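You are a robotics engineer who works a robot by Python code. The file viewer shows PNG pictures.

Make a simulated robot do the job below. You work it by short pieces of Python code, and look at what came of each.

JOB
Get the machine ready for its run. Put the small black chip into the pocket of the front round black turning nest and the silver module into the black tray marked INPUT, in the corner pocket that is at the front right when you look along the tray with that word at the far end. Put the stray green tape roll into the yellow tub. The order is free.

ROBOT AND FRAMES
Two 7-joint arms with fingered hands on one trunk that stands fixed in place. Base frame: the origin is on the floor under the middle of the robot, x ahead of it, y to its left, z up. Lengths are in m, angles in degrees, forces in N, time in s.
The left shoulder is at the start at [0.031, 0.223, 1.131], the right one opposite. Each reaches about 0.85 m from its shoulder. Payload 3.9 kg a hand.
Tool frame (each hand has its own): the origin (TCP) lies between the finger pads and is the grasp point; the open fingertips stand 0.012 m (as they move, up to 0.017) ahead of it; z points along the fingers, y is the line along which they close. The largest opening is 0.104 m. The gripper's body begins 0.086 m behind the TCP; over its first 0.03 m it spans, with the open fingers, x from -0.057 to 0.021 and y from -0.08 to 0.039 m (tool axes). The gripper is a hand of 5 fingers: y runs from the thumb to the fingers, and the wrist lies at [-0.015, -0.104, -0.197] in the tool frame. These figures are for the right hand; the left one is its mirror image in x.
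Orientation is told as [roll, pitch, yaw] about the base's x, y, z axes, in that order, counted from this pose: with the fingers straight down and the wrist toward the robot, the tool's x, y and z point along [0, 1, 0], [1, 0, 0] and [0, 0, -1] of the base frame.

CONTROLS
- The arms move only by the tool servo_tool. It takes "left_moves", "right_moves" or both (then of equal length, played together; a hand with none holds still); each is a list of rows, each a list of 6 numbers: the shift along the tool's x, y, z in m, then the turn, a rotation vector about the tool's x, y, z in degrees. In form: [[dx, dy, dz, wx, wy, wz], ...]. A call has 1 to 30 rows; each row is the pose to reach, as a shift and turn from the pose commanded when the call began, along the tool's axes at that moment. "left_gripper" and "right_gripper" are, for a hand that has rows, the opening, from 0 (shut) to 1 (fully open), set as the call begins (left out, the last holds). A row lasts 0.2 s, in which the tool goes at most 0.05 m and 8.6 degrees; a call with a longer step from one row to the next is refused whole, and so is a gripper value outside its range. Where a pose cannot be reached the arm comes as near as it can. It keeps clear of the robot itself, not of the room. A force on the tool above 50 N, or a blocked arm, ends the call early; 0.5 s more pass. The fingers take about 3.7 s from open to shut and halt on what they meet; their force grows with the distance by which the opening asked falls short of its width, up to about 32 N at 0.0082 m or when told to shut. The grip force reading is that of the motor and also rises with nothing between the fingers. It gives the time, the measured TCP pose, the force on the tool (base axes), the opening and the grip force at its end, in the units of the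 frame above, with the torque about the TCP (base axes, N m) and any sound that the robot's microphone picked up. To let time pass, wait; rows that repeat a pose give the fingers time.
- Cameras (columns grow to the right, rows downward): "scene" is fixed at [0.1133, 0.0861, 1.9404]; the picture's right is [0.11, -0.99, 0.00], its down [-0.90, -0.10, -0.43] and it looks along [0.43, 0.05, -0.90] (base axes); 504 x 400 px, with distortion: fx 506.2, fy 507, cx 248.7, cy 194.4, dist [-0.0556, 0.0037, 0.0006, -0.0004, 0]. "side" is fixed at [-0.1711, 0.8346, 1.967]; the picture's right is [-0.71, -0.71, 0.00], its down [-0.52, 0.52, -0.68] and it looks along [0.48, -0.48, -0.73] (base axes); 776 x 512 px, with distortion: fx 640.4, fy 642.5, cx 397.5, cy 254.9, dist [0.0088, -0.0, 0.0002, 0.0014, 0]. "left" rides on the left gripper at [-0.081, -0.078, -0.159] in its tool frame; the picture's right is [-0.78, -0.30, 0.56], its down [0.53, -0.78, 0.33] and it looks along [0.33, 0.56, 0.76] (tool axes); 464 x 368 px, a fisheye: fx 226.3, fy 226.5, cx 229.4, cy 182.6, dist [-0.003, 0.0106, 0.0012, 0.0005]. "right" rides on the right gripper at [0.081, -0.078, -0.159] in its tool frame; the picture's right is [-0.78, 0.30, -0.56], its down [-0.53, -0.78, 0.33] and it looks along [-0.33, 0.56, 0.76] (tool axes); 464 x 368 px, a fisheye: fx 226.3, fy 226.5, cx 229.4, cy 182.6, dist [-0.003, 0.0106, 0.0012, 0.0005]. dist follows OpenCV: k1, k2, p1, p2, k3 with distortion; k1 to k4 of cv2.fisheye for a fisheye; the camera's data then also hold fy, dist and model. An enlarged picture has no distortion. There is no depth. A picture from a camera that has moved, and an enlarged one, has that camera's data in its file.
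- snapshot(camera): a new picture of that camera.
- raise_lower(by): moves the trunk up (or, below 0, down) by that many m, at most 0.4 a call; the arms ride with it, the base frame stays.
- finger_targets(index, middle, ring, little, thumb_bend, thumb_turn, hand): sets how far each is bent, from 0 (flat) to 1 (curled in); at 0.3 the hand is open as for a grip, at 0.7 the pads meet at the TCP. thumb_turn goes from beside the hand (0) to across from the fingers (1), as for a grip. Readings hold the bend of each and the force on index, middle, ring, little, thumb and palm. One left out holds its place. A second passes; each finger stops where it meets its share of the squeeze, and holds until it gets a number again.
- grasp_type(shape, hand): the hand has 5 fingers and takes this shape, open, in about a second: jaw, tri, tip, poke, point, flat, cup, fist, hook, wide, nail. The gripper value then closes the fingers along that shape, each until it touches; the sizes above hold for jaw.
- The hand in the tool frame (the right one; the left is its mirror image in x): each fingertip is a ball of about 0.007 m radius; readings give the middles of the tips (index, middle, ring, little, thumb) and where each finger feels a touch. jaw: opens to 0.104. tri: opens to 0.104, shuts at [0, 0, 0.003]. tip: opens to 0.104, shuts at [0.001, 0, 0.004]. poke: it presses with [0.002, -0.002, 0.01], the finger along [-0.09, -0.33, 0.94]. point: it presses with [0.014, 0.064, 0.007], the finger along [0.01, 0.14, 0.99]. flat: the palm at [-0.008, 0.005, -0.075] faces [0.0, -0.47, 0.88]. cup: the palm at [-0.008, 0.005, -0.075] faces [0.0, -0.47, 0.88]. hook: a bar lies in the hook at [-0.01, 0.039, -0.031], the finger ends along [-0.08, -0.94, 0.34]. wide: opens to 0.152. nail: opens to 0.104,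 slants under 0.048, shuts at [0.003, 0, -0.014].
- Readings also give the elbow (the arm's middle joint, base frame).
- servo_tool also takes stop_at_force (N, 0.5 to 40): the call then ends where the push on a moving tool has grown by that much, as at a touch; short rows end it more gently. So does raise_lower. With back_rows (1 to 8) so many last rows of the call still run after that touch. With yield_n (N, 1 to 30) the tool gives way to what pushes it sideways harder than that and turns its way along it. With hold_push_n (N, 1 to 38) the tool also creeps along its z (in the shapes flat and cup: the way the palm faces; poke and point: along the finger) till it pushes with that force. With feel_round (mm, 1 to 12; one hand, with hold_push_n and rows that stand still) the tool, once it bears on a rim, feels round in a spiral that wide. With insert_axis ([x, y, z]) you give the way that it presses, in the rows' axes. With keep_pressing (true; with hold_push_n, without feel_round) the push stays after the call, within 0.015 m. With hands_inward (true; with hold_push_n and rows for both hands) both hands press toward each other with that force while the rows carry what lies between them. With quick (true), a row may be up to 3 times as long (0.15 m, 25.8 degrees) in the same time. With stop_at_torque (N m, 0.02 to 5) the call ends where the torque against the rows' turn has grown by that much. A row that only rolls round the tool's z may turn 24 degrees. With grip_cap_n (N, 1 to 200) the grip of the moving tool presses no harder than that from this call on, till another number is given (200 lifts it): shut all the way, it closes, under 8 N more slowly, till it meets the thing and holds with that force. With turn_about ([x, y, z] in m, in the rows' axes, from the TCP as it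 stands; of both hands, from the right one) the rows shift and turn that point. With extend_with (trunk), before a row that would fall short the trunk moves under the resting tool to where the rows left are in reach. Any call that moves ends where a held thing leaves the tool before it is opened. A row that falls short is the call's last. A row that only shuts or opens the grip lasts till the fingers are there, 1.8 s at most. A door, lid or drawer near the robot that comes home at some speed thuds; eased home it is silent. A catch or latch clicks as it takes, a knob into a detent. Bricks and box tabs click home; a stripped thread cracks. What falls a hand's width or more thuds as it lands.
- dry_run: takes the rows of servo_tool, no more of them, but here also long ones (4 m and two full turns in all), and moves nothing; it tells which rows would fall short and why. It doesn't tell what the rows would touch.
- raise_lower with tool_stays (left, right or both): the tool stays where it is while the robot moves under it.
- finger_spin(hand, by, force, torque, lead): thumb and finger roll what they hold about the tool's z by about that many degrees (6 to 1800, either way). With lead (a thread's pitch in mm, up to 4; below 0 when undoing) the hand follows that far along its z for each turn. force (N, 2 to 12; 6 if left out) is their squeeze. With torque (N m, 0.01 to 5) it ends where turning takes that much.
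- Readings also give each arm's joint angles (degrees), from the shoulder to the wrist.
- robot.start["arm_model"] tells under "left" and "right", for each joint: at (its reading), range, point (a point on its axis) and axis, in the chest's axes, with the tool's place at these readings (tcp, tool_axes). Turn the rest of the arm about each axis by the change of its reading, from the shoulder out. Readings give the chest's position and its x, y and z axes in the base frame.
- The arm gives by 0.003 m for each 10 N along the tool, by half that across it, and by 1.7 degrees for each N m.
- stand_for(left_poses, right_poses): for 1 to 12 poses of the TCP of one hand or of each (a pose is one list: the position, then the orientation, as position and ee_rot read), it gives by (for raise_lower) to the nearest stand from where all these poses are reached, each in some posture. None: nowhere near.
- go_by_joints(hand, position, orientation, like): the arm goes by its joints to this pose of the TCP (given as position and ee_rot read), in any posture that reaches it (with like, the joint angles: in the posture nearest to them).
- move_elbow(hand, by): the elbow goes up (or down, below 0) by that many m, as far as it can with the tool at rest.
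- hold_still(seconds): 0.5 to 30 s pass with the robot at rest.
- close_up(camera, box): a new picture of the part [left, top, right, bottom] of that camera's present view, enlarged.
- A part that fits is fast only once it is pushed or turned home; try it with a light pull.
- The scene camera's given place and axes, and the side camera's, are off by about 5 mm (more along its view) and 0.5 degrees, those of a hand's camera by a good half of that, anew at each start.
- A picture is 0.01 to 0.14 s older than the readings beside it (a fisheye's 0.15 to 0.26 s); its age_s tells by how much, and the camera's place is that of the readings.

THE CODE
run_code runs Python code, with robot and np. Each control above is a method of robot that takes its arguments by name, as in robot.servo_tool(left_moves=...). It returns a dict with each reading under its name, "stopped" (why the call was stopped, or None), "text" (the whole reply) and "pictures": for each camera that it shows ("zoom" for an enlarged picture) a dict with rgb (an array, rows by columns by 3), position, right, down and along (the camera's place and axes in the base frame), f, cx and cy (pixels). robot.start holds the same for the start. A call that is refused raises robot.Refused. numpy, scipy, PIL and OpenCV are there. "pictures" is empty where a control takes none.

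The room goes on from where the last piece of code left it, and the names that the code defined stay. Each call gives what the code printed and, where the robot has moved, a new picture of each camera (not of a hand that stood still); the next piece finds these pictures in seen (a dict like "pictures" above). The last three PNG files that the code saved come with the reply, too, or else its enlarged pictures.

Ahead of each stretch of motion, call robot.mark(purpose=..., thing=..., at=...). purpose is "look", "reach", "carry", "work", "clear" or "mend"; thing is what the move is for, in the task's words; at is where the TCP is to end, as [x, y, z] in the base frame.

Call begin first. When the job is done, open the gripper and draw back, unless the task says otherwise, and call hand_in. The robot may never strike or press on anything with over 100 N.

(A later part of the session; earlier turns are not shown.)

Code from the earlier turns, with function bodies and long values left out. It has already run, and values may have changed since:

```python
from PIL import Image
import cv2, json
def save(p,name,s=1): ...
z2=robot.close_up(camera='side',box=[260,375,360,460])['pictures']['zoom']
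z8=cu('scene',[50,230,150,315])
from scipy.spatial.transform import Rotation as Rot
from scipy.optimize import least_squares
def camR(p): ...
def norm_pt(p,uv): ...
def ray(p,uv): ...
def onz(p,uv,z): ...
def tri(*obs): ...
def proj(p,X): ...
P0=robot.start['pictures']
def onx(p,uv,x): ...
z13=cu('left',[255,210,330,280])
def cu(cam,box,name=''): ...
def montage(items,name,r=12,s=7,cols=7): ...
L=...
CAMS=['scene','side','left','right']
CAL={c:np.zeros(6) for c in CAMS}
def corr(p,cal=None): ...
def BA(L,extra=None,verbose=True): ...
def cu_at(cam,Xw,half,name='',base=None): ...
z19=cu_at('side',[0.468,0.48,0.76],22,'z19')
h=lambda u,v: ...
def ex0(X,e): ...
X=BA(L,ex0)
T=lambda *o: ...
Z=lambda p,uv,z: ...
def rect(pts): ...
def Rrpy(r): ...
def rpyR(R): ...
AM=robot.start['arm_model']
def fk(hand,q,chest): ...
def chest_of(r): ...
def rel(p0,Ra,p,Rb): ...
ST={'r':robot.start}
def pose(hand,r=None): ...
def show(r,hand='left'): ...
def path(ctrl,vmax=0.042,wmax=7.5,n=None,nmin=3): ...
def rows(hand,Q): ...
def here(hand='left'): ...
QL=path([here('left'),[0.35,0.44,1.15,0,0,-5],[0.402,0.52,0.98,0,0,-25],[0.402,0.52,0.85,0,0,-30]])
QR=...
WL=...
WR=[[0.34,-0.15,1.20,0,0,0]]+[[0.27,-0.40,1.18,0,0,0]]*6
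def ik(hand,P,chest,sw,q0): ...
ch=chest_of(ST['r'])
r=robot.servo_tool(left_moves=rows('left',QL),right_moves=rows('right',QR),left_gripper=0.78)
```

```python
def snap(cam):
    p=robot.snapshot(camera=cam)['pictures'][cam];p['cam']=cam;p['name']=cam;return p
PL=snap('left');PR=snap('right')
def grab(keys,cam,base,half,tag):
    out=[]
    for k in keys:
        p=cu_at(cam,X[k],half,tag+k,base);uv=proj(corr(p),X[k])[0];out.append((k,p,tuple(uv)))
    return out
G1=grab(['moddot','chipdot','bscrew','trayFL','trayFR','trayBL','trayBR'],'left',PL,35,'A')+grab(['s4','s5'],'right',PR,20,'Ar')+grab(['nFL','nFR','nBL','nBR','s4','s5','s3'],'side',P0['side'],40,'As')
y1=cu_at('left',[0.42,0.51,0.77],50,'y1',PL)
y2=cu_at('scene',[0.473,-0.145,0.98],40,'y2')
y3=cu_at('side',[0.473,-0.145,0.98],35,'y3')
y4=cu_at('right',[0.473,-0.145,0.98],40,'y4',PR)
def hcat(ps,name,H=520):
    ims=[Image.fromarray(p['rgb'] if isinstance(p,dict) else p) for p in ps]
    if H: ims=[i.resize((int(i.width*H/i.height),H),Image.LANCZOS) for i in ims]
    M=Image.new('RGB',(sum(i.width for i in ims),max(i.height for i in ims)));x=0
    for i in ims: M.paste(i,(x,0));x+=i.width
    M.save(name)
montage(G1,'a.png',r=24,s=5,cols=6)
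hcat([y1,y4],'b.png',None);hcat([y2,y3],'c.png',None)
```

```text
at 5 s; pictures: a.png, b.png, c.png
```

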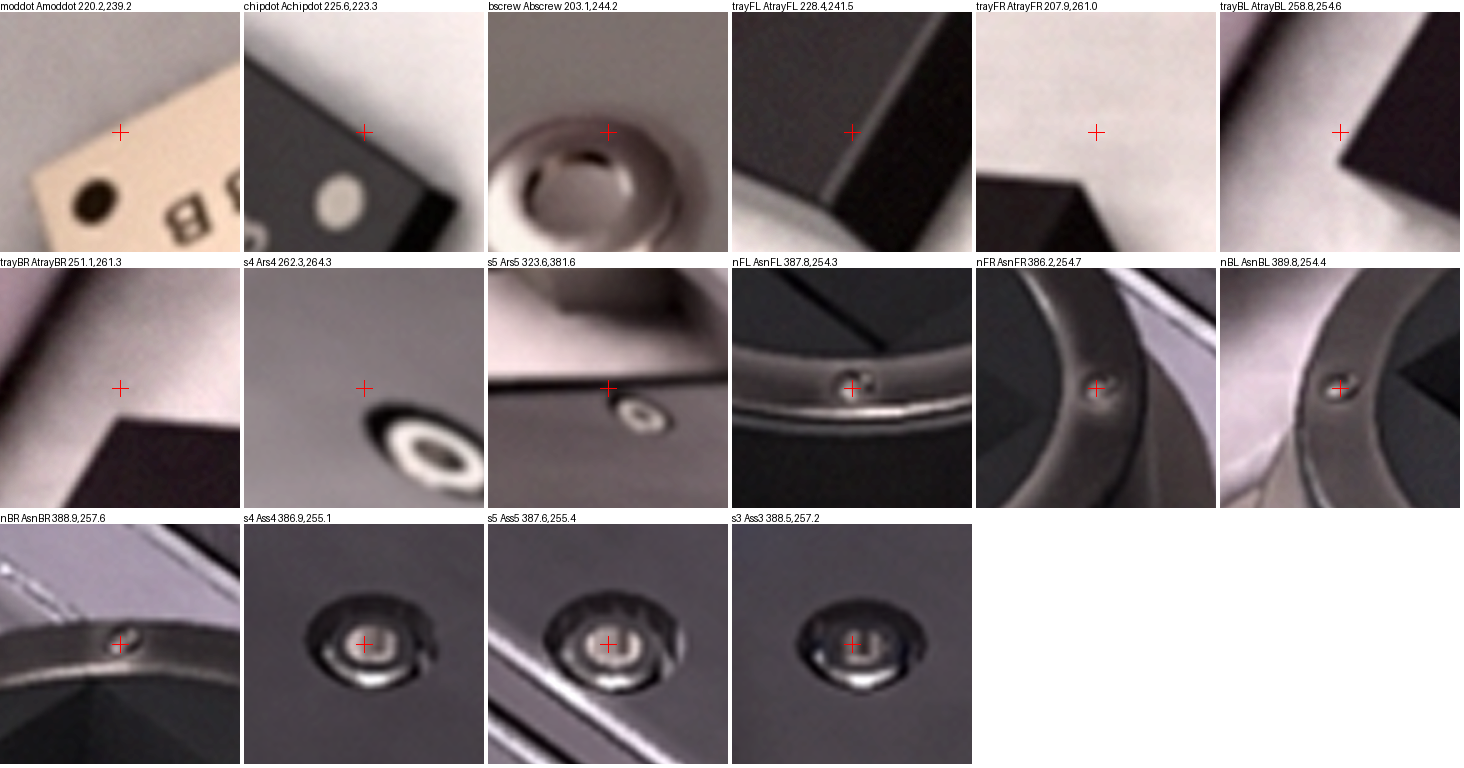

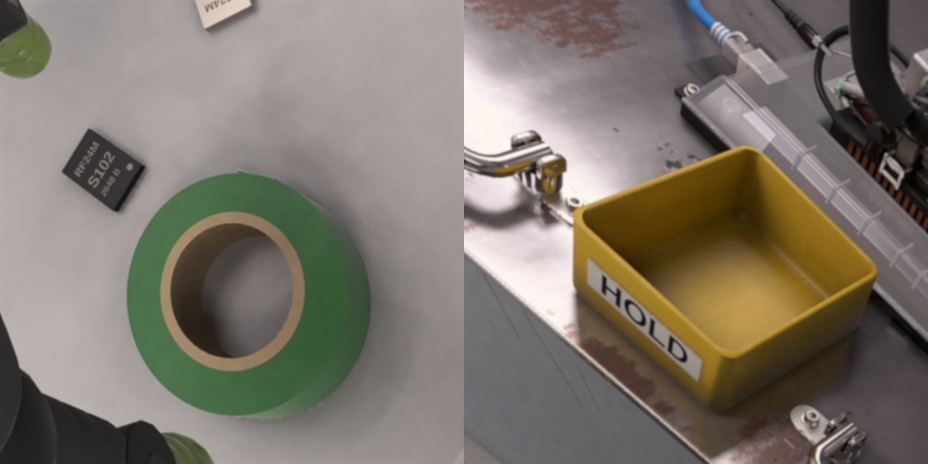

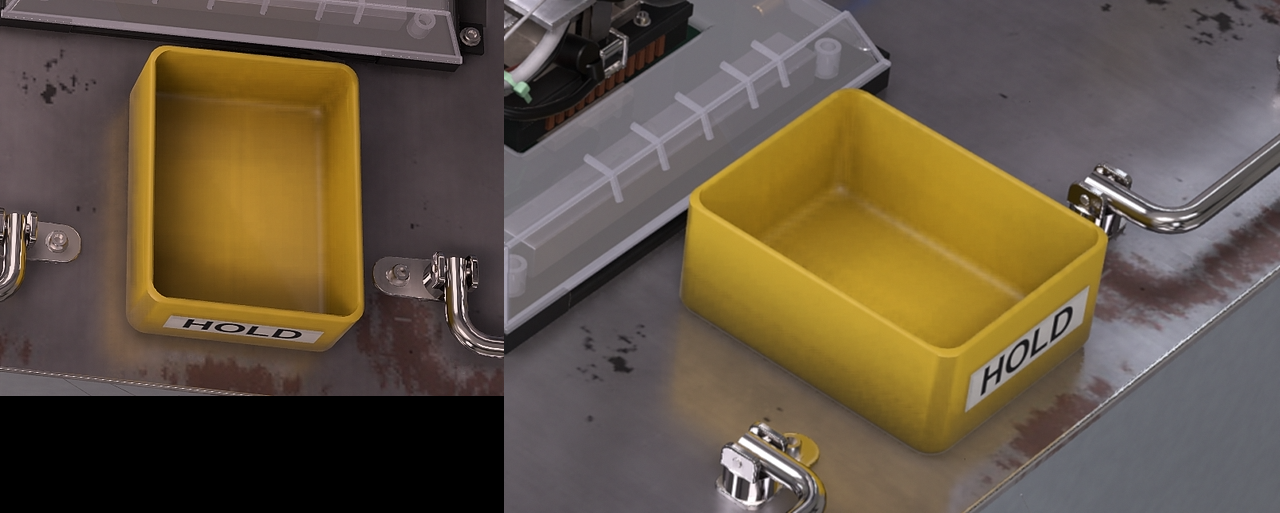

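```python
def addobs(G,pix,r=24,s=5,cols=6):
    W=2*r*s
    for i,((k,p,uv),m) in enumerate(zip(G,pix)):
        if m is None: continue
        cx,cy=(i%cols)*(W+4)+r*s,(i//cols)*(W+16)+12+r*s
        L.setdefault(k,[]).append((p,(uv[0]+(m[0]-cx)/s,uv[1]+(m[1]-cy)/s)))
addobs(G1,[(94,201),(339,201),(578,192),(826,205),(1080,182),(1338,161),(118,416),(433,453),(641,414),(854,384),(1100,385),(1342,385),(123,641),(371,642),(613,642),(861,642)])
VIEW={}
def vkey(p): return (p['cam'],)+tuple(np.round(p['position'],4))
def corr(p,cal=None):
    e=(CAL if cal is None else cal)[p['cam']]+VIEW.get(vkey(p),0)
    R=camR(p); q=dict(p)
    q['position']=np.array(p['position'])+R@e[:3]
    q['right'],q['down'],q['along']=(R@Rot.from_rotvec(e[3:]).as_matrix()).T
    return q
def BA(L,extra=None,verbose=True):
    keys=[k for k in L if len(L[k])>1]
    X0=[tri(*[(corr(p),uv) for p,uv in L[k]])[0] for k in keys]
    views=sorted({vkey(p) for k in keys for p,_ in L[k] if p['cam'] in('left','right')});nv=len(views)
    obs=[]
    for i,k in enumerate(keys):
        for p,uv in L[k]:
            n=norm_pt(p,uv); n2=norm_pt(p,(uv[0]+.7,uv[1]+.7)); n3=norm_pt(p,(uv[0]+.7,uv[1]-.7))
            dist=np.linalg.norm(X0[i]-p['position'])
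            sig=np.hypot(0.5*max(np.linalg.norm(n-n2),np.linalg.norm(n-n3)),(0.0003 if k[0] in 'sb' else 0.0001)/dist)
            a=np.cross(n,[0,1,0]);a/=np.linalg.norm(a);b=np.cross(n,a)
            obs.append((i,CAMS.index(p['cam']),np.array(p['position']),camR(p),a,b,sig,k,p['name'],views.index(vkey(p)) if vkey(p) in views else nv))
    I,C,O,RR,A,B,S=[np.array([o[j] for o in obs]) for j in range(7)];V=np.array([o[9] for o in obs])
    pr=np.array([[.004,.004,.007]+[np.radians(.4)]*3]*2+[[.0022,.0022,.004]+[np.radians(.22)]*3]*2)
    pv=np.array([.0004]*3+[np.radians(.08)]*3);m=24+6*nv
    def res(x):
        e=x[:24].reshape(4,6);v=np.r_[x[24:m].reshape(nv,6),np.zeros((1,6))];X=x[m:].reshape(-1,3)
        E=e[C]+v[V]
        c=np.einsum('nji,nj->ni',RR,X[I]-O)-E[:,:3]
        c=Rot.from_rotvec(E[:,3:]).inv().apply(c);c/=np.linalg.norm(c,axis=1)[:,None]
        r=[np.c_[(c*A).sum(1)/S,(c*B).sum(1)/S].ravel(),(e/pr).ravel(),(v[:-1]/pv).ravel()]
        if extra: r.append(np.array(extra(dict(zip(keys,X)),dict(zip(CAMS,e)))).ravel())
        return np.concatenate(r)
    x0=np.r_[np.concatenate([CAL[c] for c in CAMS]),np.zeros(6*nv),np.ravel(X0)]
    s=least_squares(res,x0,x_scale=0.001,loss='soft_l1',f_scale=2)
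    sd=np.sqrt(np.diag(np.linalg.inv(s.jac.T@s.jac)))
    for j,c in enumerate(CAMS):
        CAL[c]=s.x[6*j:6*j+6]; print(c,np.round(CAL[c][:3]*1000,1),np.round(np.degrees(CAL[c][3:]),2),'sd',np.round(sd[6*j:6*j+3]*1000,1),np.round(np.degrees(sd[6*j+3:6*j+6]),2))
    for j,v in enumerate(views):
        VIEW[v]=s.x[24+6*j:30+6*j]; print('  view',v[0],np.array(v[1:]),np.round(VIEW[v][:3]*1000,2),np.round(np.degrees(VIEW[v][3:]),2))
    r=s.fun[:2*len(obs)].reshape(-1,2); print('rms',np.sqrt((r**2).mean()))
    for o,q in zip(obs,r):
        if np.linalg.norm(q)>2.5: print(' outlier',o[7],o[8],q)
    X=dict(zip(keys,s.x[m:].reshape(-1,3)))
    if verbose:
        for i,k in enumerate(keys):
            if verbose is True or k in verbose: print(k,X[k],np.round(sd[m+3*i:m+3+3*i]*1000,1))
    return X
VB=['moddot','chipdot','trayFL','trayFR','trayBL','trayBR','nFL','nFR','nBL','nBR','s4','1bl']
X=BA(L,ex0,VB)
print('tape',T((z2,(367.5,350)),(z8,(177,234)),(z13,(120.5,292)),(y1,(232,289.5))))
for a,b,c in[((153,46),(691-504,193),(751-464,147)),((357,67),(852-504,88),(878-464,270)),((361,319),(1107-504,238),(730-464,357)),((148,297),(947-504,357),(575-464,213))]:
    print('tub',T((y2,a),(y3,b),(y4,c)))
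```

```text
scene [ 0.8 -0.2  1. ] [ 0.43 -0.39  0.16] sd [2.6 1.9 3. ] [0.1  0.14 0.12]
side [ 0.9 -0.9 -3.8] [ 0.18 -0.11 -0.06] sd [2.6 2.5 2.8] [0.1  0.12 0.09]
left [-0.2  0.3  4.5] [-0.21 -0.2   0.05] sd [1.5 1.3 2.1] [0.1  0.1  0.11]
right [ 0.8 -1.8  2.2] [-0.1  -0.1  -0.13] sd [1.5 1.4 2.2] [0.11 0.11 0.1 ]
  view left [0.2655 0.2878 1.4272] [-0.15  0.03 -0.03] [ 0.02 -0.03  0.03]
  view left [0.2935 0.49   1.0135] [ 0.15 -0.02  0.07] [-0.05  0.01 -0.02]
  view right [ 0.1786 -0.3346  1.3382] [-0.1  -0.02 -0.14] [ 0.05 -0.07 -0.02]
  view right [0.2901 0.1206 1.3529] [ 0.13 -0.03  0.16] [-0.06  0.05  0.01]
rms 0.48656660924530276
moddot [0.4804 0.4488 0.76  ] [1.6 1.4 2.4]
chipdot [0.4612 0.5132 0.7599] [1.6 1.5 2.4]
trayFL [0.5433 0.4363 0.7641] [1.6 1.5 2.4]
trayFR [0.5432 0.3012 0.764 ] [1.7 1.5 2.4]
trayBL [0.8577 0.4363 0.7641] [2.  1.7 2.4]
trayBR [0.8578 0.301  0.7641] [2.1 1.7 2.4]
s4 [0.5141 0.0871 0.9517] [1.6 1.4 2.2]
1bl [ 0.4704 -0.0998  1.2741] [1.7 1.6 2.2]
nFL [0.6712 0.2001 0.9775] [1.6 1.4 2.2]
nFR [0.6719 0.164  0.9775] [1.6 1.4 2.2]
nBL [0.7082 0.2002 0.9775] [1.6 1.4 2.3]
nBR [0.7084 0.1644 0.9774] [1.7 1.4 2.3]
tape (array([0.4041, 0.5229, 0.7751]), [0.0004, 0.0, 0.0002, 0.0003])
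tub (array([ 0.5279, -0.1011,  0.997 ]), [0.0011, 0.0011, 0.0012])
tub (array([ 0.5278, -0.1822,  0.9963]), [0.0013, 0.001, 0.0007])
tub (array([ 0.4227, -0.1819,  0.9952]), [0.0007, 0.0006, 0.0005])
tub (array([ 0.4229, -0.1005,  0.9957]), [0.001, 0.0004, 0.0012])
at 5 s; pictures: none, as the robot has not moved
```

```python
def tool2w(v,r=None,hand='left'):
    p,e=pose(hand,r);return p+np.atleast_2d(v)@Rrpy(e).T
def rectify(p,o,a,b,ra,rb,res=0.0002,grid=0.01,gain=1.0):
    A=np.arange(ra[0],ra[1],res);B=np.arange(rb[0],rb[1],res)
    W=np.array(o)+A[None,:,None]*np.array(a)+B[:,None,None]*np.array(b)
    uv=proj(corr(p),W.reshape(-1,3)).reshape(len(B),len(A),2).astype(np.float32)
    im=cv2.remap(p['rgb'],uv[...,0],uv[...,1],cv2.INTER_CUBIC)
    if gain!=1: im=(255*(im/255.)**(1/gain)).astype(np.uint8)
    if grid:
        ov=im.copy()
        for g in np.arange(np.ceil(ra[0]/grid),ra[1]/grid):
            x=int(round((g*grid-ra[0])/res));cv2.line(ov,(x,0),(x,len(B)),(255,0,0) if g==0 else(0,255,255),1);cv2.putText(ov,str(int(round(g*grid*1000))),(x+2,10),0,0.35,(255,255,0))
        for g in np.arange(np.ceil(rb[0]/grid),rb[1]/grid):
            y=int(round((g*grid-rb[0])/res));cv2.line(ov,(0,y),(len(A),y),(255,0,0) if g==0 else(0,255,255),1);cv2.putText(ov,str(int(round(g*grid*1000))),(0,y-2),0,0.35,(255,255,0))
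        im=cv2.addWeighted(im,0.5,ov,0.5,0)
    return im
y5=cu_at('left',tool2w([0,0,-0.02])[0],95,'y5',PL)
y6=cu_at('scene',tool2w([0,0,-0.04])[0],45,'y6')
p,e=pose('left');Rt=Rrpy(e)
hcat([rectify(q,p,Rt[:,1],Rt[:,2],(-.08,.08),(-.08,.02),0.00025,gain=1.4) for q in(y5,y6)],'a.png',None)
hcat([y5,y6],'b.png',640)
```

```text
at 5 s; pictures: a.png, b.png
```

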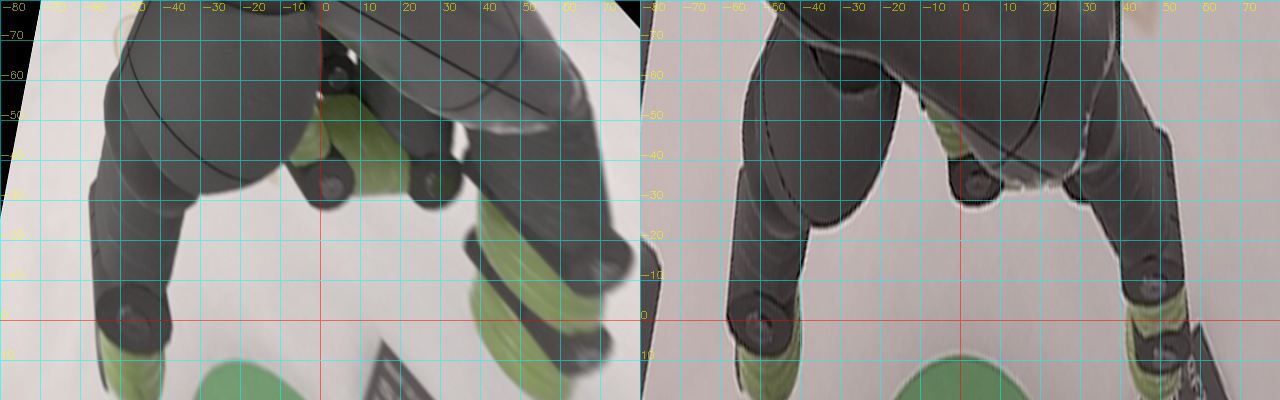

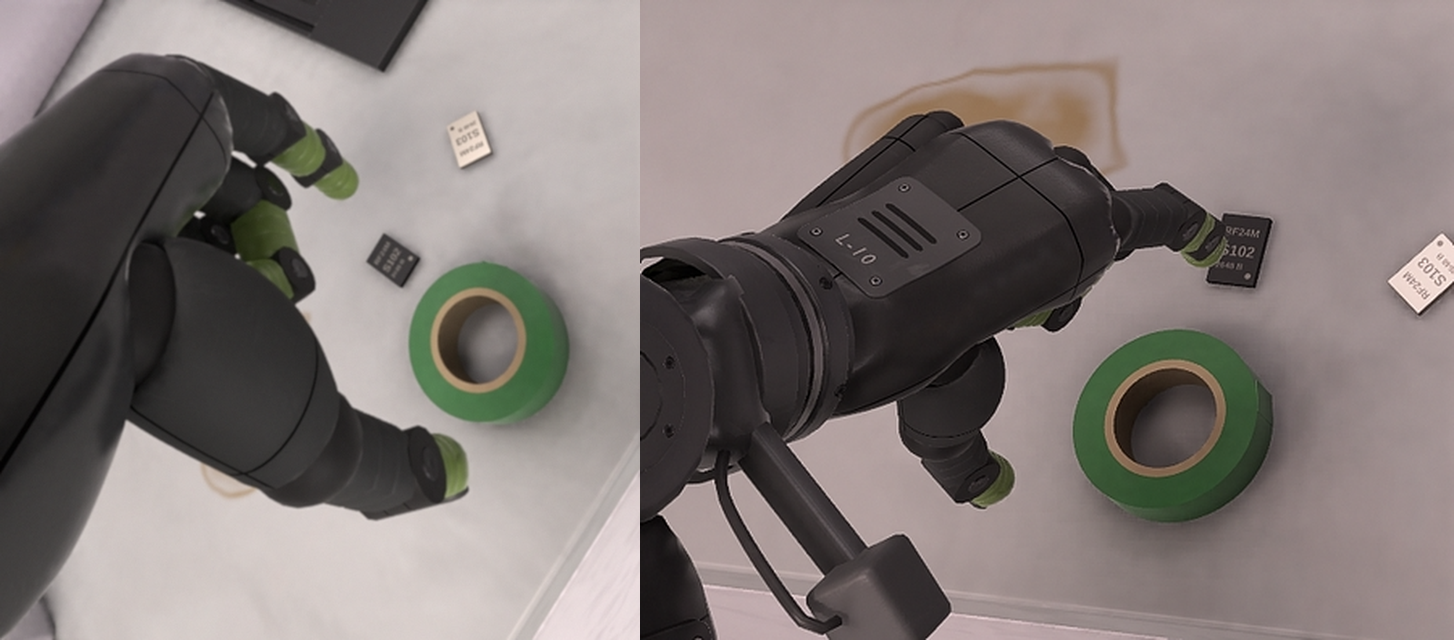

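```python
r=robot.snapshot(camera='left');print(r['text']);print(r['pictures']['left']['position'],seen['left']['position'] if 'left' in seen else None, ST['r']['pictures'].keys())
def tcp_from_cam(p,hand='left'):
    Rc0=camR(P0[hand]);p0,e0=pose(hand,robot.start);Rt0=Rrpy(e0)
    M=Rt0.T@Rc0;t=Rt0.T@(P0[hand]['position']-p0)
    Rt=camR(p)@M.T;return p['position']-Rt@t,rpyR(Rt),t
print(tcp_from_cam(PL))
if 'left' in ST['r']['pictures']: print(tcp_from_cam(ST['r']['pictures']['left']))
print(tcp_from_cam(PR,'right'))
```

```text
taken
[0.2935 0.49   1.0135] [0.2935 0.49   1.0135] dict_keys([])
(array([0.4021, 0.5209, 0.8533]), array([  0.076 ,  -0.0186, -30.147 ]), array([-0.081 , -0.0784, -0.1604]))
(array([ 0.269 , -0.4023,  1.1772]), array([0.2338, 0.0432, 9.9232]), array([ 0.0829, -0.0775, -0.1606]))
at 5 s; pictures: none, as the robot has not moved
```

```python
def settle():
    p=snap('left');t,e,_=tcp_from_cam(p);r=dict(ST['r']);r['left_position']=t;r['left_ee_rot']=e;ST['r']=r
    print('settled',t,np.round(e,2));return p
PL=settle()
robot.mark(purpose='reach',thing='green tape roll',at=[0.404,0.523,0.772])
Q=path([here(),[0.404,0.523,0.81,0,0,-35],[0.404,0.523,0.772,0,0,-35]],vmax=0.025)
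r=robot.servo_tool(left_moves=rows('left',Q));show(r)
PL=settle()
y7=cu_at('left',tool2w([0,0,0])[0],75,'y7',PL)
y8=cu_at('scene',tool2w([0,0,-0.01])[0],35,'y8')
hcat([y7,y8],'b.png',600)
```

```text
settled [0.4021 0.5209 0.8533] [  0.08  -0.02 -30.15]
stopped: None t 6.6
  position [0.4038, 0.5215, 0.7712]
  ee_rot [0.0, -0.1, -34.6]
  force [0.6, 1.1, 0.1]
  width 0.0822
  grasp_force 0.0
  finger forces [0.0, 0.0, 0.0, 0.0, 0.0, 0.0]
  fingertips [[-0.0004, 0.047, 0.003], [0.0095, -0.0041, -0.0473], [0.0256, -0.0071, -0.0548], [0.0353, -0.0081, -0.0621], [0.0001, -0.0475, 0.0038]]
  joint angles [5.7, 47.3, 23.7, 82.3, 73.5, -81.8, -55.4]
  elbow [0.0564, 0.4685, 0.9169]
  chest [-0.0084, -0.0008, 1.1342] [0.9973, 0.0, -0.0739] [-0.249, 0.142]
  + left joints allow a turn about the tool's z of [130.0, -270.0]
settled [0.403  0.5225 0.7691] [  0.06  -0.12 -34.86]
at 7 s; pictures: scene, left, side, b.png
```

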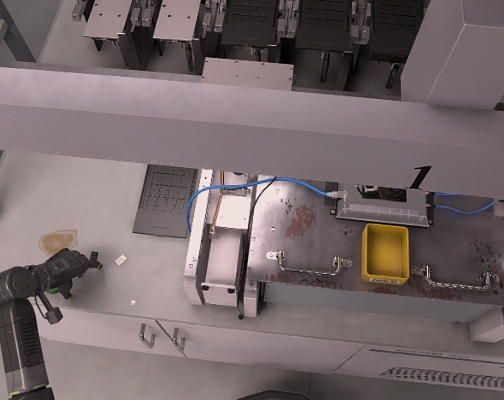

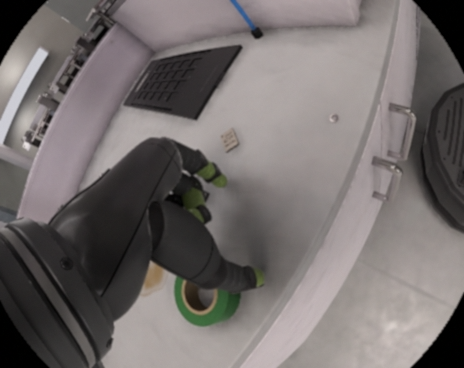

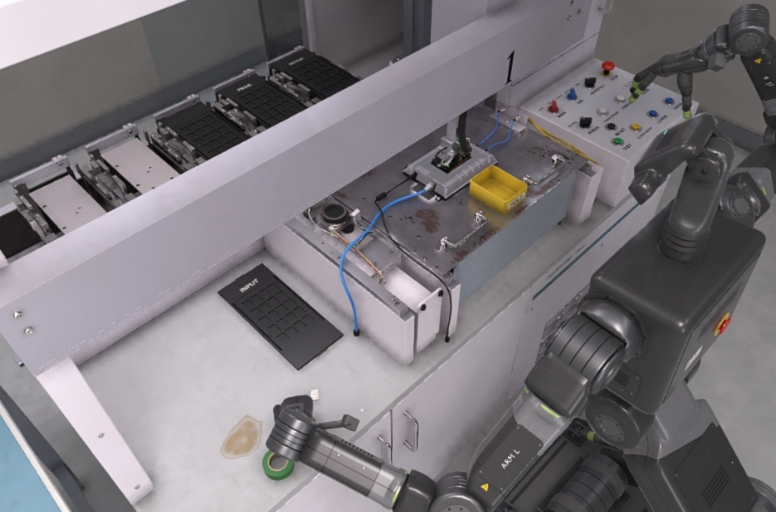

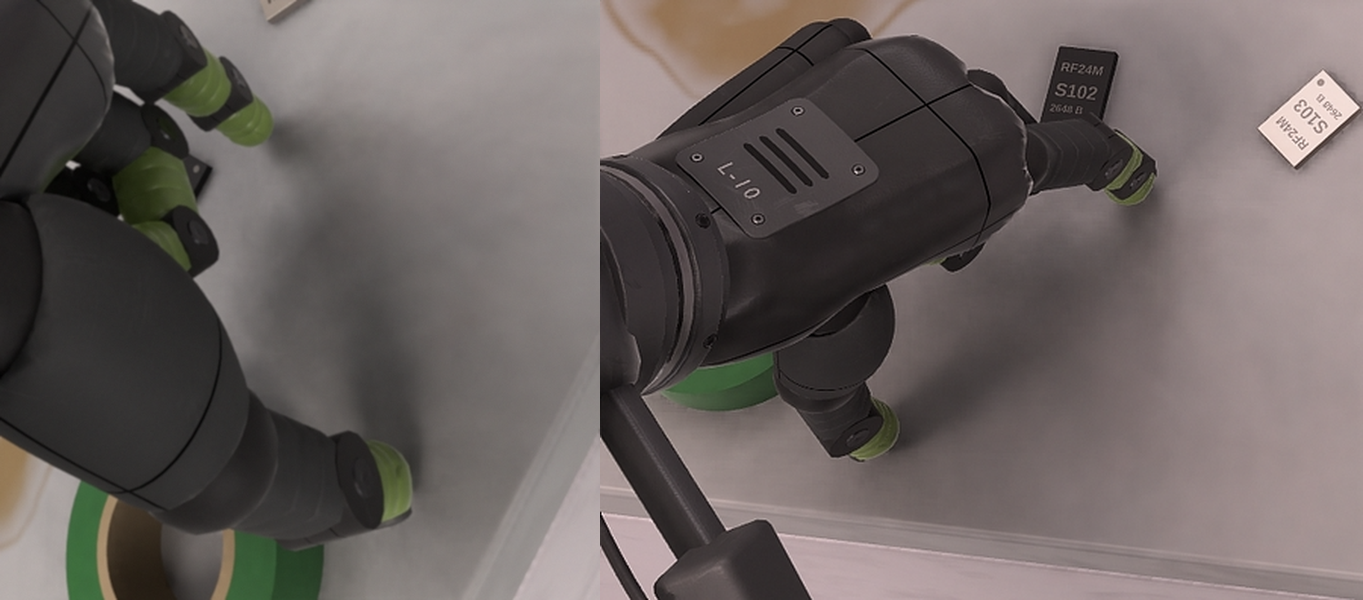

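```python
print(r['text'])
y9=cu('side',[240,420,330,500],'y9')
y10=cu('left',[160,250,260,345],'y10')
G2=grab(['moddot','chipdot','bscrew','trayFL','trayFR','trayBL','trayBR'],'left',PL,35,'B')
montage(G2,'a.png',r=24,s=5,cols=6);hcat([y9,y10],'b.png',None)
print(proj(corr(y8),X['chipdot']),Z(y8,((1060-600)*396/600,46*396/600),0.76),Z(z19,(152,355),0.76))
```

```text
clock: 6.6
left_position: [0.4038, 0.5215, 0.7712]
left_ee_rot: [0.0, -0.1, -34.6]
left_force: [0.6, 1.1, 0.1]
left_ft_torque: [0.03, 0.02, 0.04]
left_width: 0.0822
left_grasp_force: 0.0
left_shape: nail
left_bend: [0.38, 0.93, 0.95, 0.96, 0.39, 0.99]
left_finger forces: [0.0, 0.0, 0.0, 0.0, 0.0, 0.0]
left_fingertips: [[-0.0004, 0.047, 0.003], [0.0095, -0.0041, -0.0473], [0.0256, -0.0071, -0.0548], [0.0353, -0.0081, -0.0621], [0.0001, -0.0475, 0.0038]]
left_joint angles: [5.7, 47.3, 23.7, 82.3, 73.5, -81.8, -55.4]
left_elbow: [0.0564, 0.4685, 0.9169]
right_position: [0.27, -0.4007, 1.1783]
right_ee_rot: [0.3, 0.1, 10.0]
right_force: [0.6, -0.3, 0.1]
right_ft_torque: [0.0, -0.03, 0.0]
right_width: 0.1038
right_grasp_force: 0.0
right_shape: jaw
right_bend: [0.3, 0.3, 0.3, 0.3, 0.3, 0.97]
right_finger forces: [0.0, 0.0, 0.0, 0.0, 0.0, 0.0]
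right_fingertips: [[0.0052, 0.0587, 0.0034], [-0.0113, 0.0587, 0.004], [-0.0279, 0.0588, 0.0002], [-0.0433, 0.0568, -0.0185], [0.0003, -0.0584, 0.0018]]
right_joint angles: [127.6, 93.4, -63.9, 119.5, -72.3, 106.8, -157.8]
right_elbow: [0.0253, -0.5524, 1.1403]
left joints allow a turn about the tool's z of: [130.0, -270.0]
trunk travel left (down, up): [-0.249, 0.142]
chest position: [-0.0084, -0.0008, 1.1342]
chest axes: [[0.9973, 0.0, -0.0739], [0.0, 1.0, -0.0001], [0.0739, 0.0001, 0.9973]]
[[322.4913  80.3643]] [0.4829 0.5272 0.76  ] [0.4828 0.5274 0.76  ]
at 7 s; pictures: a.png, b.png
```

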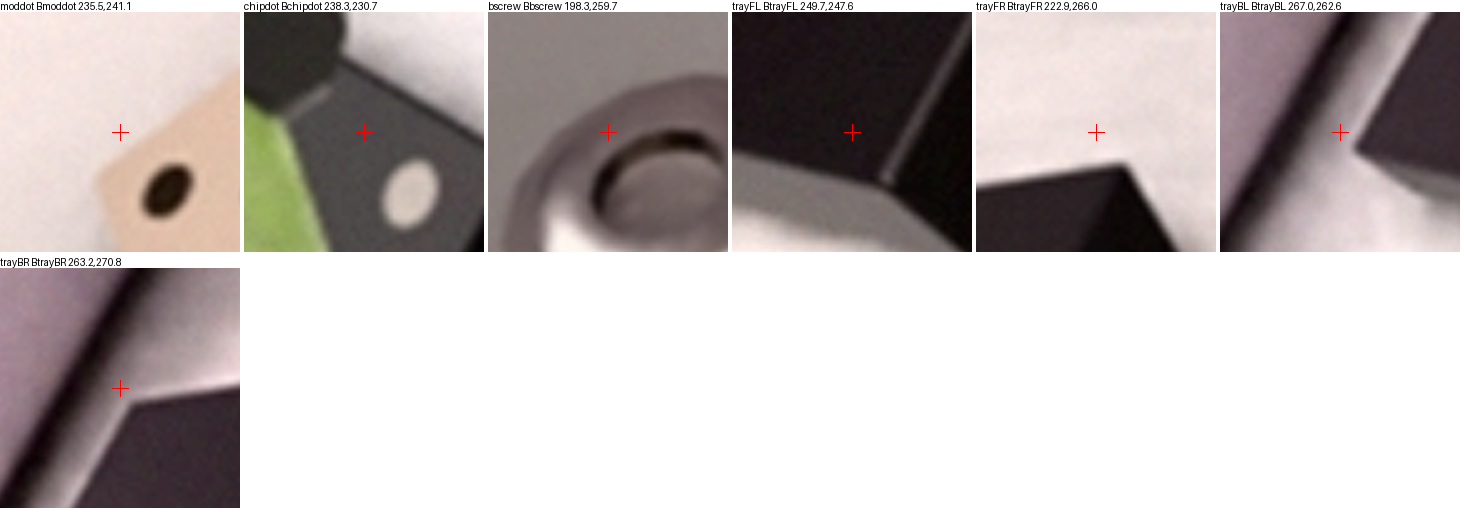

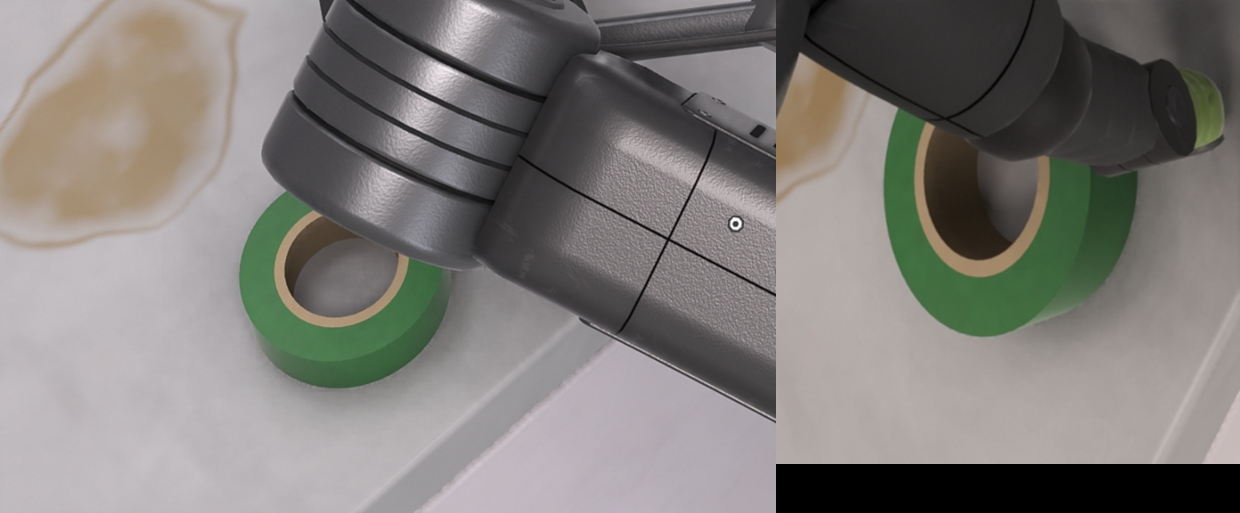

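```python
addobs(G2,[(167,191),(410,194),None,(886,183),(1124,163),(1353,150),(130,402)])
X=BA(L,ex0,VB)
def circ(pts):
    P=np.array(pts)[:,:2];s=np.linalg.lstsq(np.c_[2*P,np.ones(len(P))],(P**2).sum(1),rcond=None)[0];return s[:2],np.sqrt(s[2]+s[0]**2+s[1]**2)
tp=T((z2,(367.5,350)),(z8,(177,234)),(z13,(120.5,292)),(y1,(232,289.5)));print(tp)
zt_=tp[0][2]
print(circ([Z(y9,uv,zt_) for uv in[(274,272),(333,327),(408,260),(313,212),(290,310),(385,305)]]))
print(circ([Z(y10,(u-776,v),zt_) for u,v in[(915,180),(978,277),(1050,170),(925,124),(935,250),(1030,242)]]))
print('edge',Z(y9,(360,512),0.757),Z(y9,(580,320),0.757))
print(tcp_from_cam(y10),tcp_from_cam(PL))
```

```text
scene [ 0.6 -0.7 -0.1] [ 0.37 -0.41  0.17] sd [2.6 1.9 3. ] [0.1  0.14 0.12]
side [-0.  -0.8 -6.4] [ 0.12 -0.09 -0.08] sd [2.5 2.5 2.7] [0.1  0.11 0.09]
left [-0.7  0.8  4.8] [-0.28 -0.16  0.08] sd [1.5 1.3 2.1] [0.09 0.08 0.11]
right [ 0.3 -1.6  2.5] [-0.14 -0.13 -0.14] sd [1.5 1.4 2.2] [0.11 0.11 0.1 ]
  view left [0.2655 0.2878 1.4272] [-0.15  0.01 -0.04] [ 0.03 -0.05  0.03]
  view left [0.292  0.5009 0.9292] [-0.55 -0.77  0.17] [ 0.01  0.01 -0.02]
  view left [0.2935 0.49   1.0135] [ 0.83  0.83 -0.08] [-0.08  0.01 -0.  ]
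  view right [ 0.1786 -0.3346  1.3382] [-0.09  0.01 -0.1 ] [ 0.03 -0.05 -0.03]
  view right [0.2901 0.1206 1.3529] [ 0.1  -0.05  0.12] [-0.05  0.03  0.01]
rms 0.4961470120446154
moddot [0.4801 0.4502 0.7579] [1.5 1.4 2.3]
chipdot [0.4608 0.5148 0.758 ] [1.5 1.4 2.3]
trayFL [0.5432 0.4377 0.7619] [1.5 1.4 2.3]
trayFR [0.543  0.3021 0.7619] [1.6 1.4 2.3]
trayBL [0.8581 0.4377 0.7619] [1.9 1.6 2.3]
trayBR [0.8581 0.3021 0.762 ] [1.9 1.6 2.3]
s4 [0.5141 0.0875 0.95  ] [1.5 1.3 2.2]
1bl [ 0.4706 -0.1     1.2731] [1.7 1.5 2.2]
nFL [0.6715 0.2008 0.9758] [1.5 1.3 2.2]
nFR [0.6723 0.1646 0.9758] [1.5 1.3 2.2]
nBL [0.7086 0.201  0.9757] [1.5 1.3 2.2]
nBR [0.7088 0.165  0.9757] [1.6 1.3 2.2]
(array([0.4036, 0.5245, 0.7733]), [0.0004, 0.0, 0.0002, 0.0002])
(array([0.3974, 0.6032]), np.float64(0.020190237178166297))
(array([0.3988, 0.5906]), np.float64(0.02059459503949687))
edge [0.339  0.6438 0.757 ] [0.3388 0.5591 0.757 ]
(array([0.403 , 0.5225, 0.7691]), array([  0.0596,  -0.1215, -34.8592]), array([-0.081 , -0.0784, -0.1604])) (array([0.403 , 0.5225, 0.7691]), array([  0.0596,  -0.1215, -34.8592]), array([-0.081 , -0.0784, -0.1604]))
at 7 s; pictures: none, as the robot has not moved
```

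```python
robot.mark(purpose='mend',thing='green tape roll',at=[0.397,0.603,0.772])
r=robot.hold_still(seconds=0.5);show(r)
PL=settle()
y9=cu('side',[240,420,330,500],'y9')
y10=cu('left',[160,250,260,345],'y10')
for k in L: L[k]=[(p,uv) for p,uv in L[k] if not p['name'].startswith('B')]
G2=grab(['moddot','chipdot','bscrew','trayFL','trayFR','trayBL','trayBR'],'left',PL,35,'B')
montage(G2,'a.png',r=24,s=5,cols=6);hcat([y9,y10],'b.png',None)
```

```text
stopped: None t 7.1
  position [0.4037, 0.5215, 0.7713]
  ee_rot [0.0, -0.1, -34.6]
  force [0.2, 0.2, 0.5]
  width 0.0822
  grasp_force 0.1
  finger forces [0.1, 0.0, 0.0, 0.0, 0.0, 0.0]
  fingertips [[-0.0004, 0.047, 0.003], [0.0095, -0.0041, -0.0473], [0.0256, -0.0071, -0.0548], [0.0353, -0.0081, -0.0621], [0.0001, -0.0475, 0.0038]]
  joint angles [5.7, 47.3, 23.7, 82.4, 73.5, -81.8, -55.4]
  elbow [0.0564, 0.4685, 0.9169]
  chest [-0.0084, -0.0008, 1.1342] [0.9973, 0.0, -0.0739] [-0.249, 0.142]
  + left_mean force [0.12, 0.19, 0.32]
  + right_mean force [-0.21, -0.25, -0.22]
settled [0.4029 0.5224 0.7691] [  0.06  -0.13 -34.86]
at 7 s; pictures: scene, side, a.png, b.png
```

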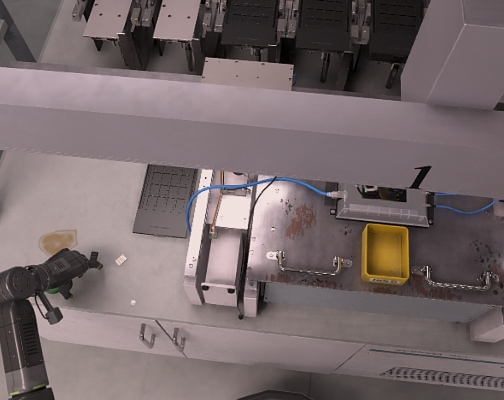

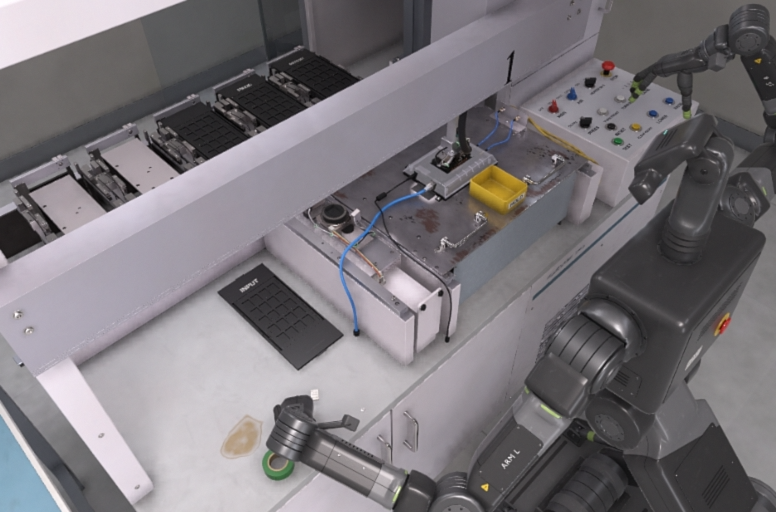

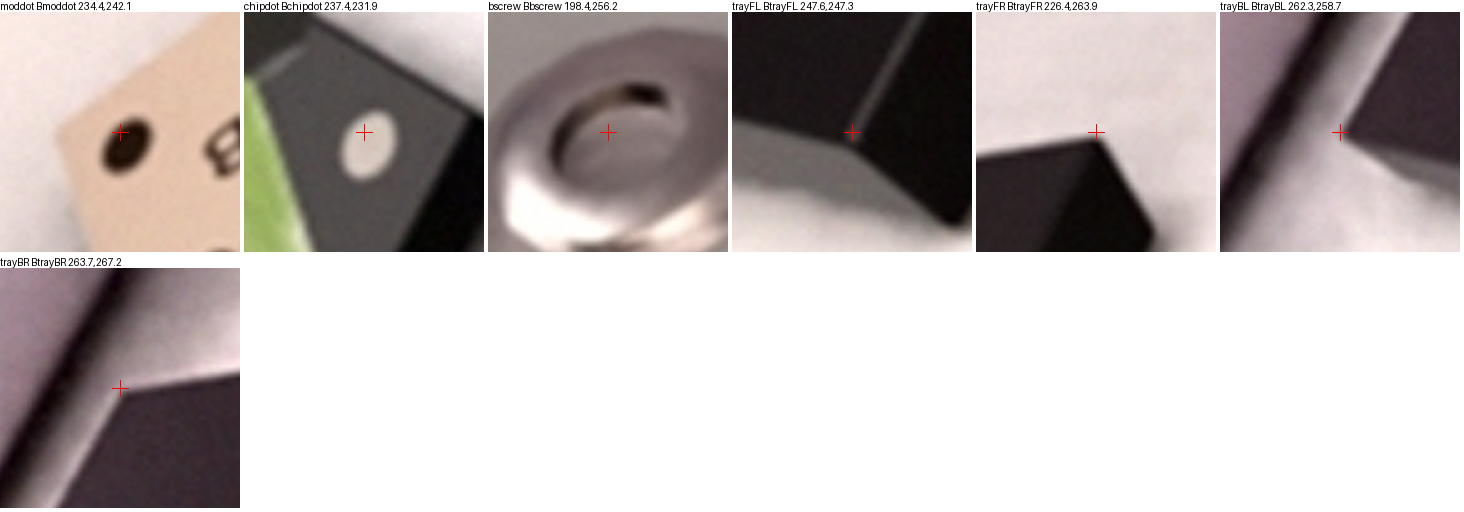

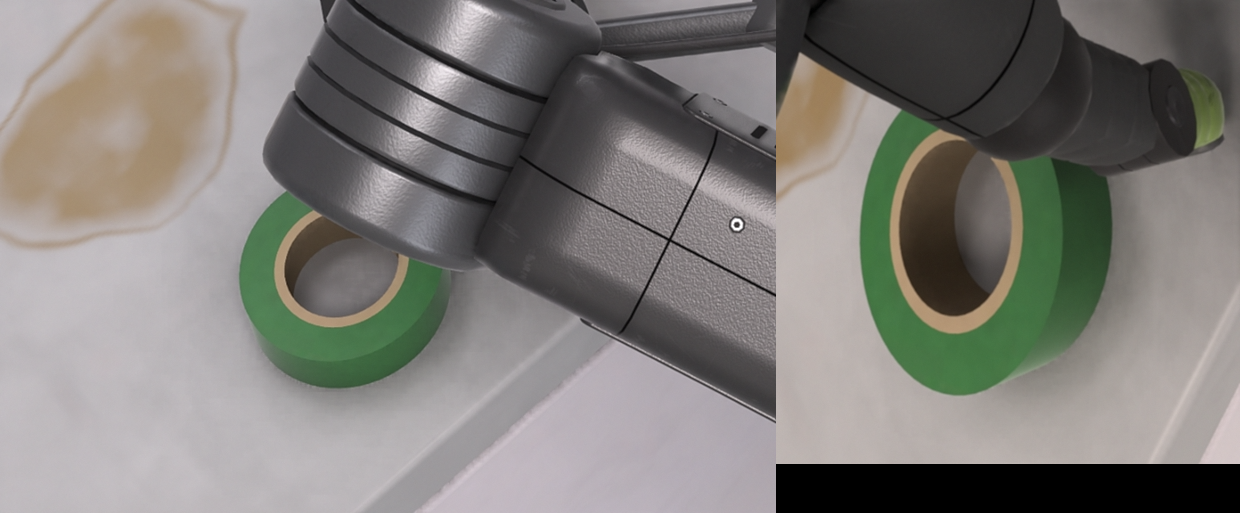

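```python
addobs(G2,[(126,146),(369,145),None,(852,146),(1096,138),(1341,135),(122,391)])
VIEW.clear();X=BA(L,ex0,VB)
zt_=T((z2,(367.5,350)),(z8,(177,234)),(z13,(120.5,292)),(y1,(232,289.5)))[0][2]
c1=circ([Z(y9,uv,zt_) for uv in[(274,272),(333,327),(408,260),(313,212),(290,310),(385,305)]])
c2=circ([Z(y10,(u-776,v),zt_) for u,v in[(890,220),(953,334),(1023,215),(943,128)]]);print(c1,c2,zt_)
MT=Rrpy(robot.start['left_ee_rot']).T@camR(P0['left']);print(MT.T)
def tcp_from_cam(p,hand='left'):
    t=np.array([-0.081,-0.078,-0.159]);Rt=camR(p)@MT.T;return p['position']-Rt@t,rpyR(Rt),t
PL=settle()
CMD=np.array(here())
def rowsC(Q):
    Ra=Rrpy(CMD[3:]);return [[float(x) for x in rel(CMD[:3],Ra,q[:3],Rrpy(q[3:]))] for q in Q]
def go(Q,**kw):
    global CMD
    r=robot.servo_tool(left_moves=rowsC(Q),**kw);show(r);CMD=np.array(Q[-1],float);return r
tc=(c1[0]+c2[0])/2
assert np.linalg.norm(c1[0]-c2[0])<0.003
tg=np.r_[tc,0.771,0,0,-35]
robot.mark(purpose='mend',thing='green tape roll',at=[float(x) for x in tg[:3]])
Q=path([CMD,CMD+[-0.004,0.012,0.045,0,0,0],tg+[-0.004,-0.004,0.05,0,0,0],tg],vmax=0.022)
r=go(Q)
PL=settle()
y7=cu_at('left',tool2w([0,0,0])[0],75,'y7',PL)
y8=cu_at('side',tool2w([0,0,-0.01])[0],35,'y8')
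hcat([y7,y8],'b.png',520)
```

```text
scene [ 0.8 -0.5  0. ] [ 0.39 -0.4   0.17] sd [2.6 1.9 3. ] [0.1  0.14 0.12]
side [ 0.  -0.7 -6.1] [ 0.15 -0.09 -0.07] sd [2.5 2.5 2.7] [0.1  0.11 0.09]
left [-0.5  0.6  4.8] [-0.27 -0.18  0.08] sd [1.5 1.3 2.1] [0.09 0.08 0.11]
right [ 0.5 -1.6  2.6] [-0.13 -0.12 -0.14] sd [1.5 1.4 2.2] [0.11 0.11 0.1 ]
  view left [0.2655 0.2878 1.4272] [-0.15  0.   -0.04] [ 0.04 -0.04  0.02]
  view left [0.2919 0.5008 0.9292] [-0.37 -0.64  0.06] [-0.  0. -0.]
  view left [0.2935 0.49   1.0135] [0.58 0.68 0.02] [-0.07  0.01 -0.01]
  view right [ 0.1786 -0.3346  1.3382] [-0.1   0.01 -0.1 ] [ 0.03 -0.05 -0.03]
  view right [0.2901 0.1206 1.3529] [ 0.11 -0.06  0.13] [-0.05  0.04  0.01]
rms 0.5003369318947483
moddot [0.4805 0.4498 0.758 ] [1.5 1.4 2.3]
chipdot [0.4612 0.5144 0.7581] [1.5 1.4 2.3]
trayFL [0.5436 0.4374 0.7621] [1.5 1.4 2.3]
trayFR [0.5433 0.3018 0.7622] [1.5 1.4 2.3]
trayBL [0.8584 0.4372 0.7622] [1.8 1.6 2.3]
trayBR [0.8584 0.3017 0.7622] [1.9 1.6 2.3]
s4 [0.5143 0.0872 0.9502] [1.5 1.3 2.2]
1bl [ 0.4707 -0.1002  1.2733] [1.7 1.5 2.2]
nFL [0.6717 0.2005 0.976 ] [1.5 1.3 2.2]
nFR [0.6725 0.1643 0.9761] [1.5 1.3 2.2]
nBL [0.7088 0.2006 0.976 ] [1.5 1.3 2.2]
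nBR [0.709  0.1647 0.9759] [1.6 1.3 2.2]
(array([0.3978, 0.6028]), np.float64(0.020189419072664586)) (array([0.3978, 0.6034]), np.float64(0.020700252797964825)) 0.7733882112807958
[[-0.7778 -0.294   0.5555]
 [ 0.5322 -0.7782  0.3333]
 [ 0.3343  0.5549  0.7618]]
settled [0.4026 0.5226 0.7705] [  0.06  -0.13 -34.86]
stopped: None t 9.1
  position [0.397, 0.604, 0.7738]
  ee_rot [0.2, 0.0, -35.1]
  force [0.4, -0.4, -0.2]
  width 0.0822
  grasp_force 0.0
  finger forces [0.0, 0.0, 0.1, 0.1, 0.1, 0.1]
  fingertips [[-0.0004, 0.047, 0.003], [0.0095, -0.0041, -0.0473], [0.0256, -0.0071, -0.0548], [0.0353, -0.0081, -0.0621], [0.0001, -0.0475, 0.0038]]
  joint angles [14.3, 53.4, 21.7, 62.0, 77.1, -84.1, -70.0]
  elbow [0.0848, 0.4915, 0.9472]
  chest [-0.0083, -0.0004, 1.1342] [0.9973, 0.0, -0.074] [-0.249, 0.142]
  + left joints allow a turn about the tool's z of [40.0, -220.0]
settled [0.3981 0.6052 0.7726] [  0.22   0.01 -35.2 ]
at 9 s; pictures: scene, left, side, b.png
```

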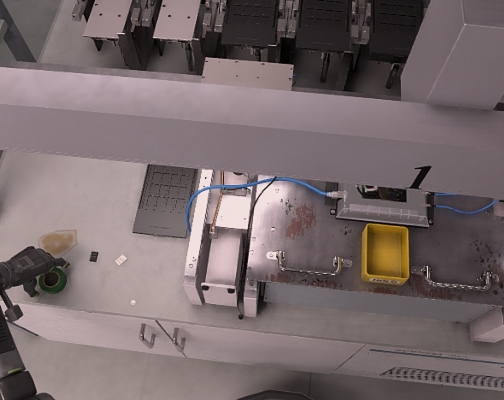

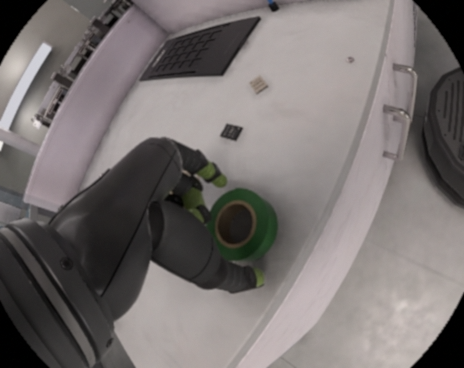

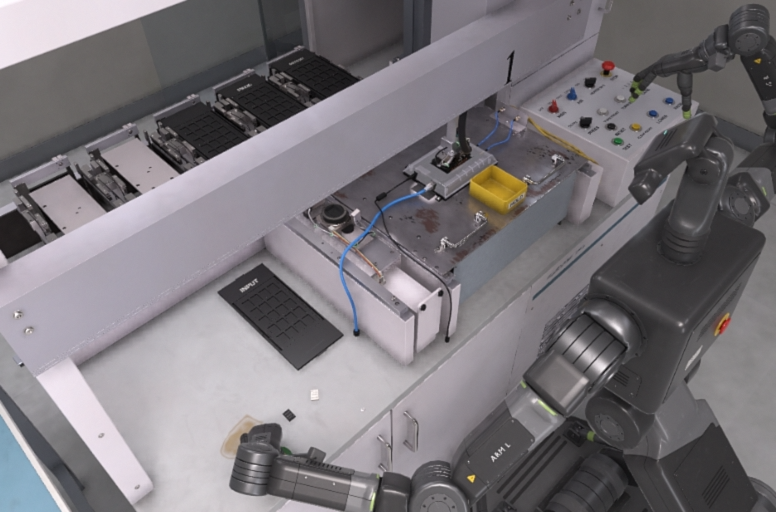

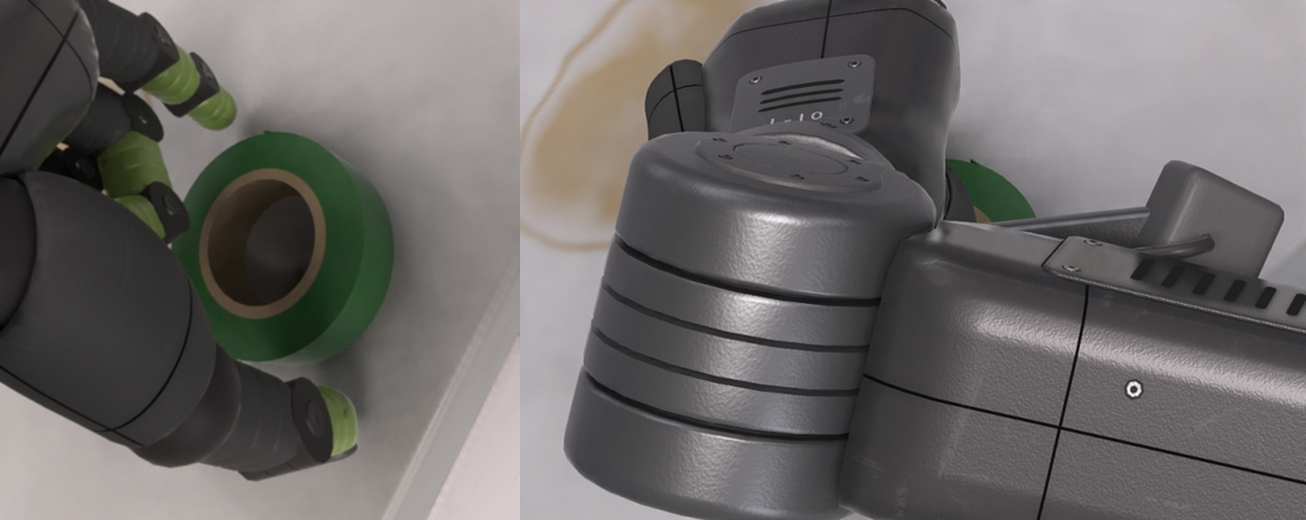

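```python
robot.mark(purpose='reach',thing='green tape roll',at=[0.398,0.603,0.770])
q=CMD+[0,-0.001,-0.002,0,0,0]
r=go([q]*6,left_gripper=0.5,grip_cap_n=10)
PL=settle()
y7=cu_at('left',tool2w([0,0,0])[0],65,'y7',PL)
G3=grab(['moddot','chipdot','trayFL','trayFR','trayBL','trayBR'],'left',PL,35,'C')
montage(G3,'a.png',r=24,s=5,cols=6);hcat([y7],'b.png',700)
```

```text
stopped: None t 10.7
  position [0.3985, 0.6032, 0.7719]
  ee_rot [0.3, 0.1, -35.1]
  force [-0.3, 0.0, 0.0]
  width 0.0539
  grasp_force 8.7
  finger forces [6.1, 0.0, 0.0, 0.0, 5.6, 0.0]
  fingertips [[0.0, 0.0321, -0.0092], [0.0085, -0.0035, -0.0556], [0.0245, -0.0051, -0.0618], [0.0362, -0.0071, -0.0671], [-0.0001, -0.0349, -0.0092]]
  joint angles [14.3, 53.2, 21.5, 62.0, 77.0, -83.9, -70.0]
  elbow [0.0848, 0.4915, 0.9472]
  chest [-0.0083, -0.0006, 1.1342] [0.9973, 0.0, -0.0739] [-0.249, 0.142]
  + left_mean force [0.13, -0.12, 0.9]
  + left_touch [[0.0019, 0.0294, -0.0032], None, None, None, [-0.005, -0.0313, -0.0017]]
  + right_mean force [0.01, -0.05, -0.11]
  + left joints allow a turn about the tool's z of [40.0, -220.0]
settled [0.3994 0.6025 0.7703] [  0.27   0.12 -35.29]
at 11 s; pictures: scene, left, side, a.png, b.png
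```

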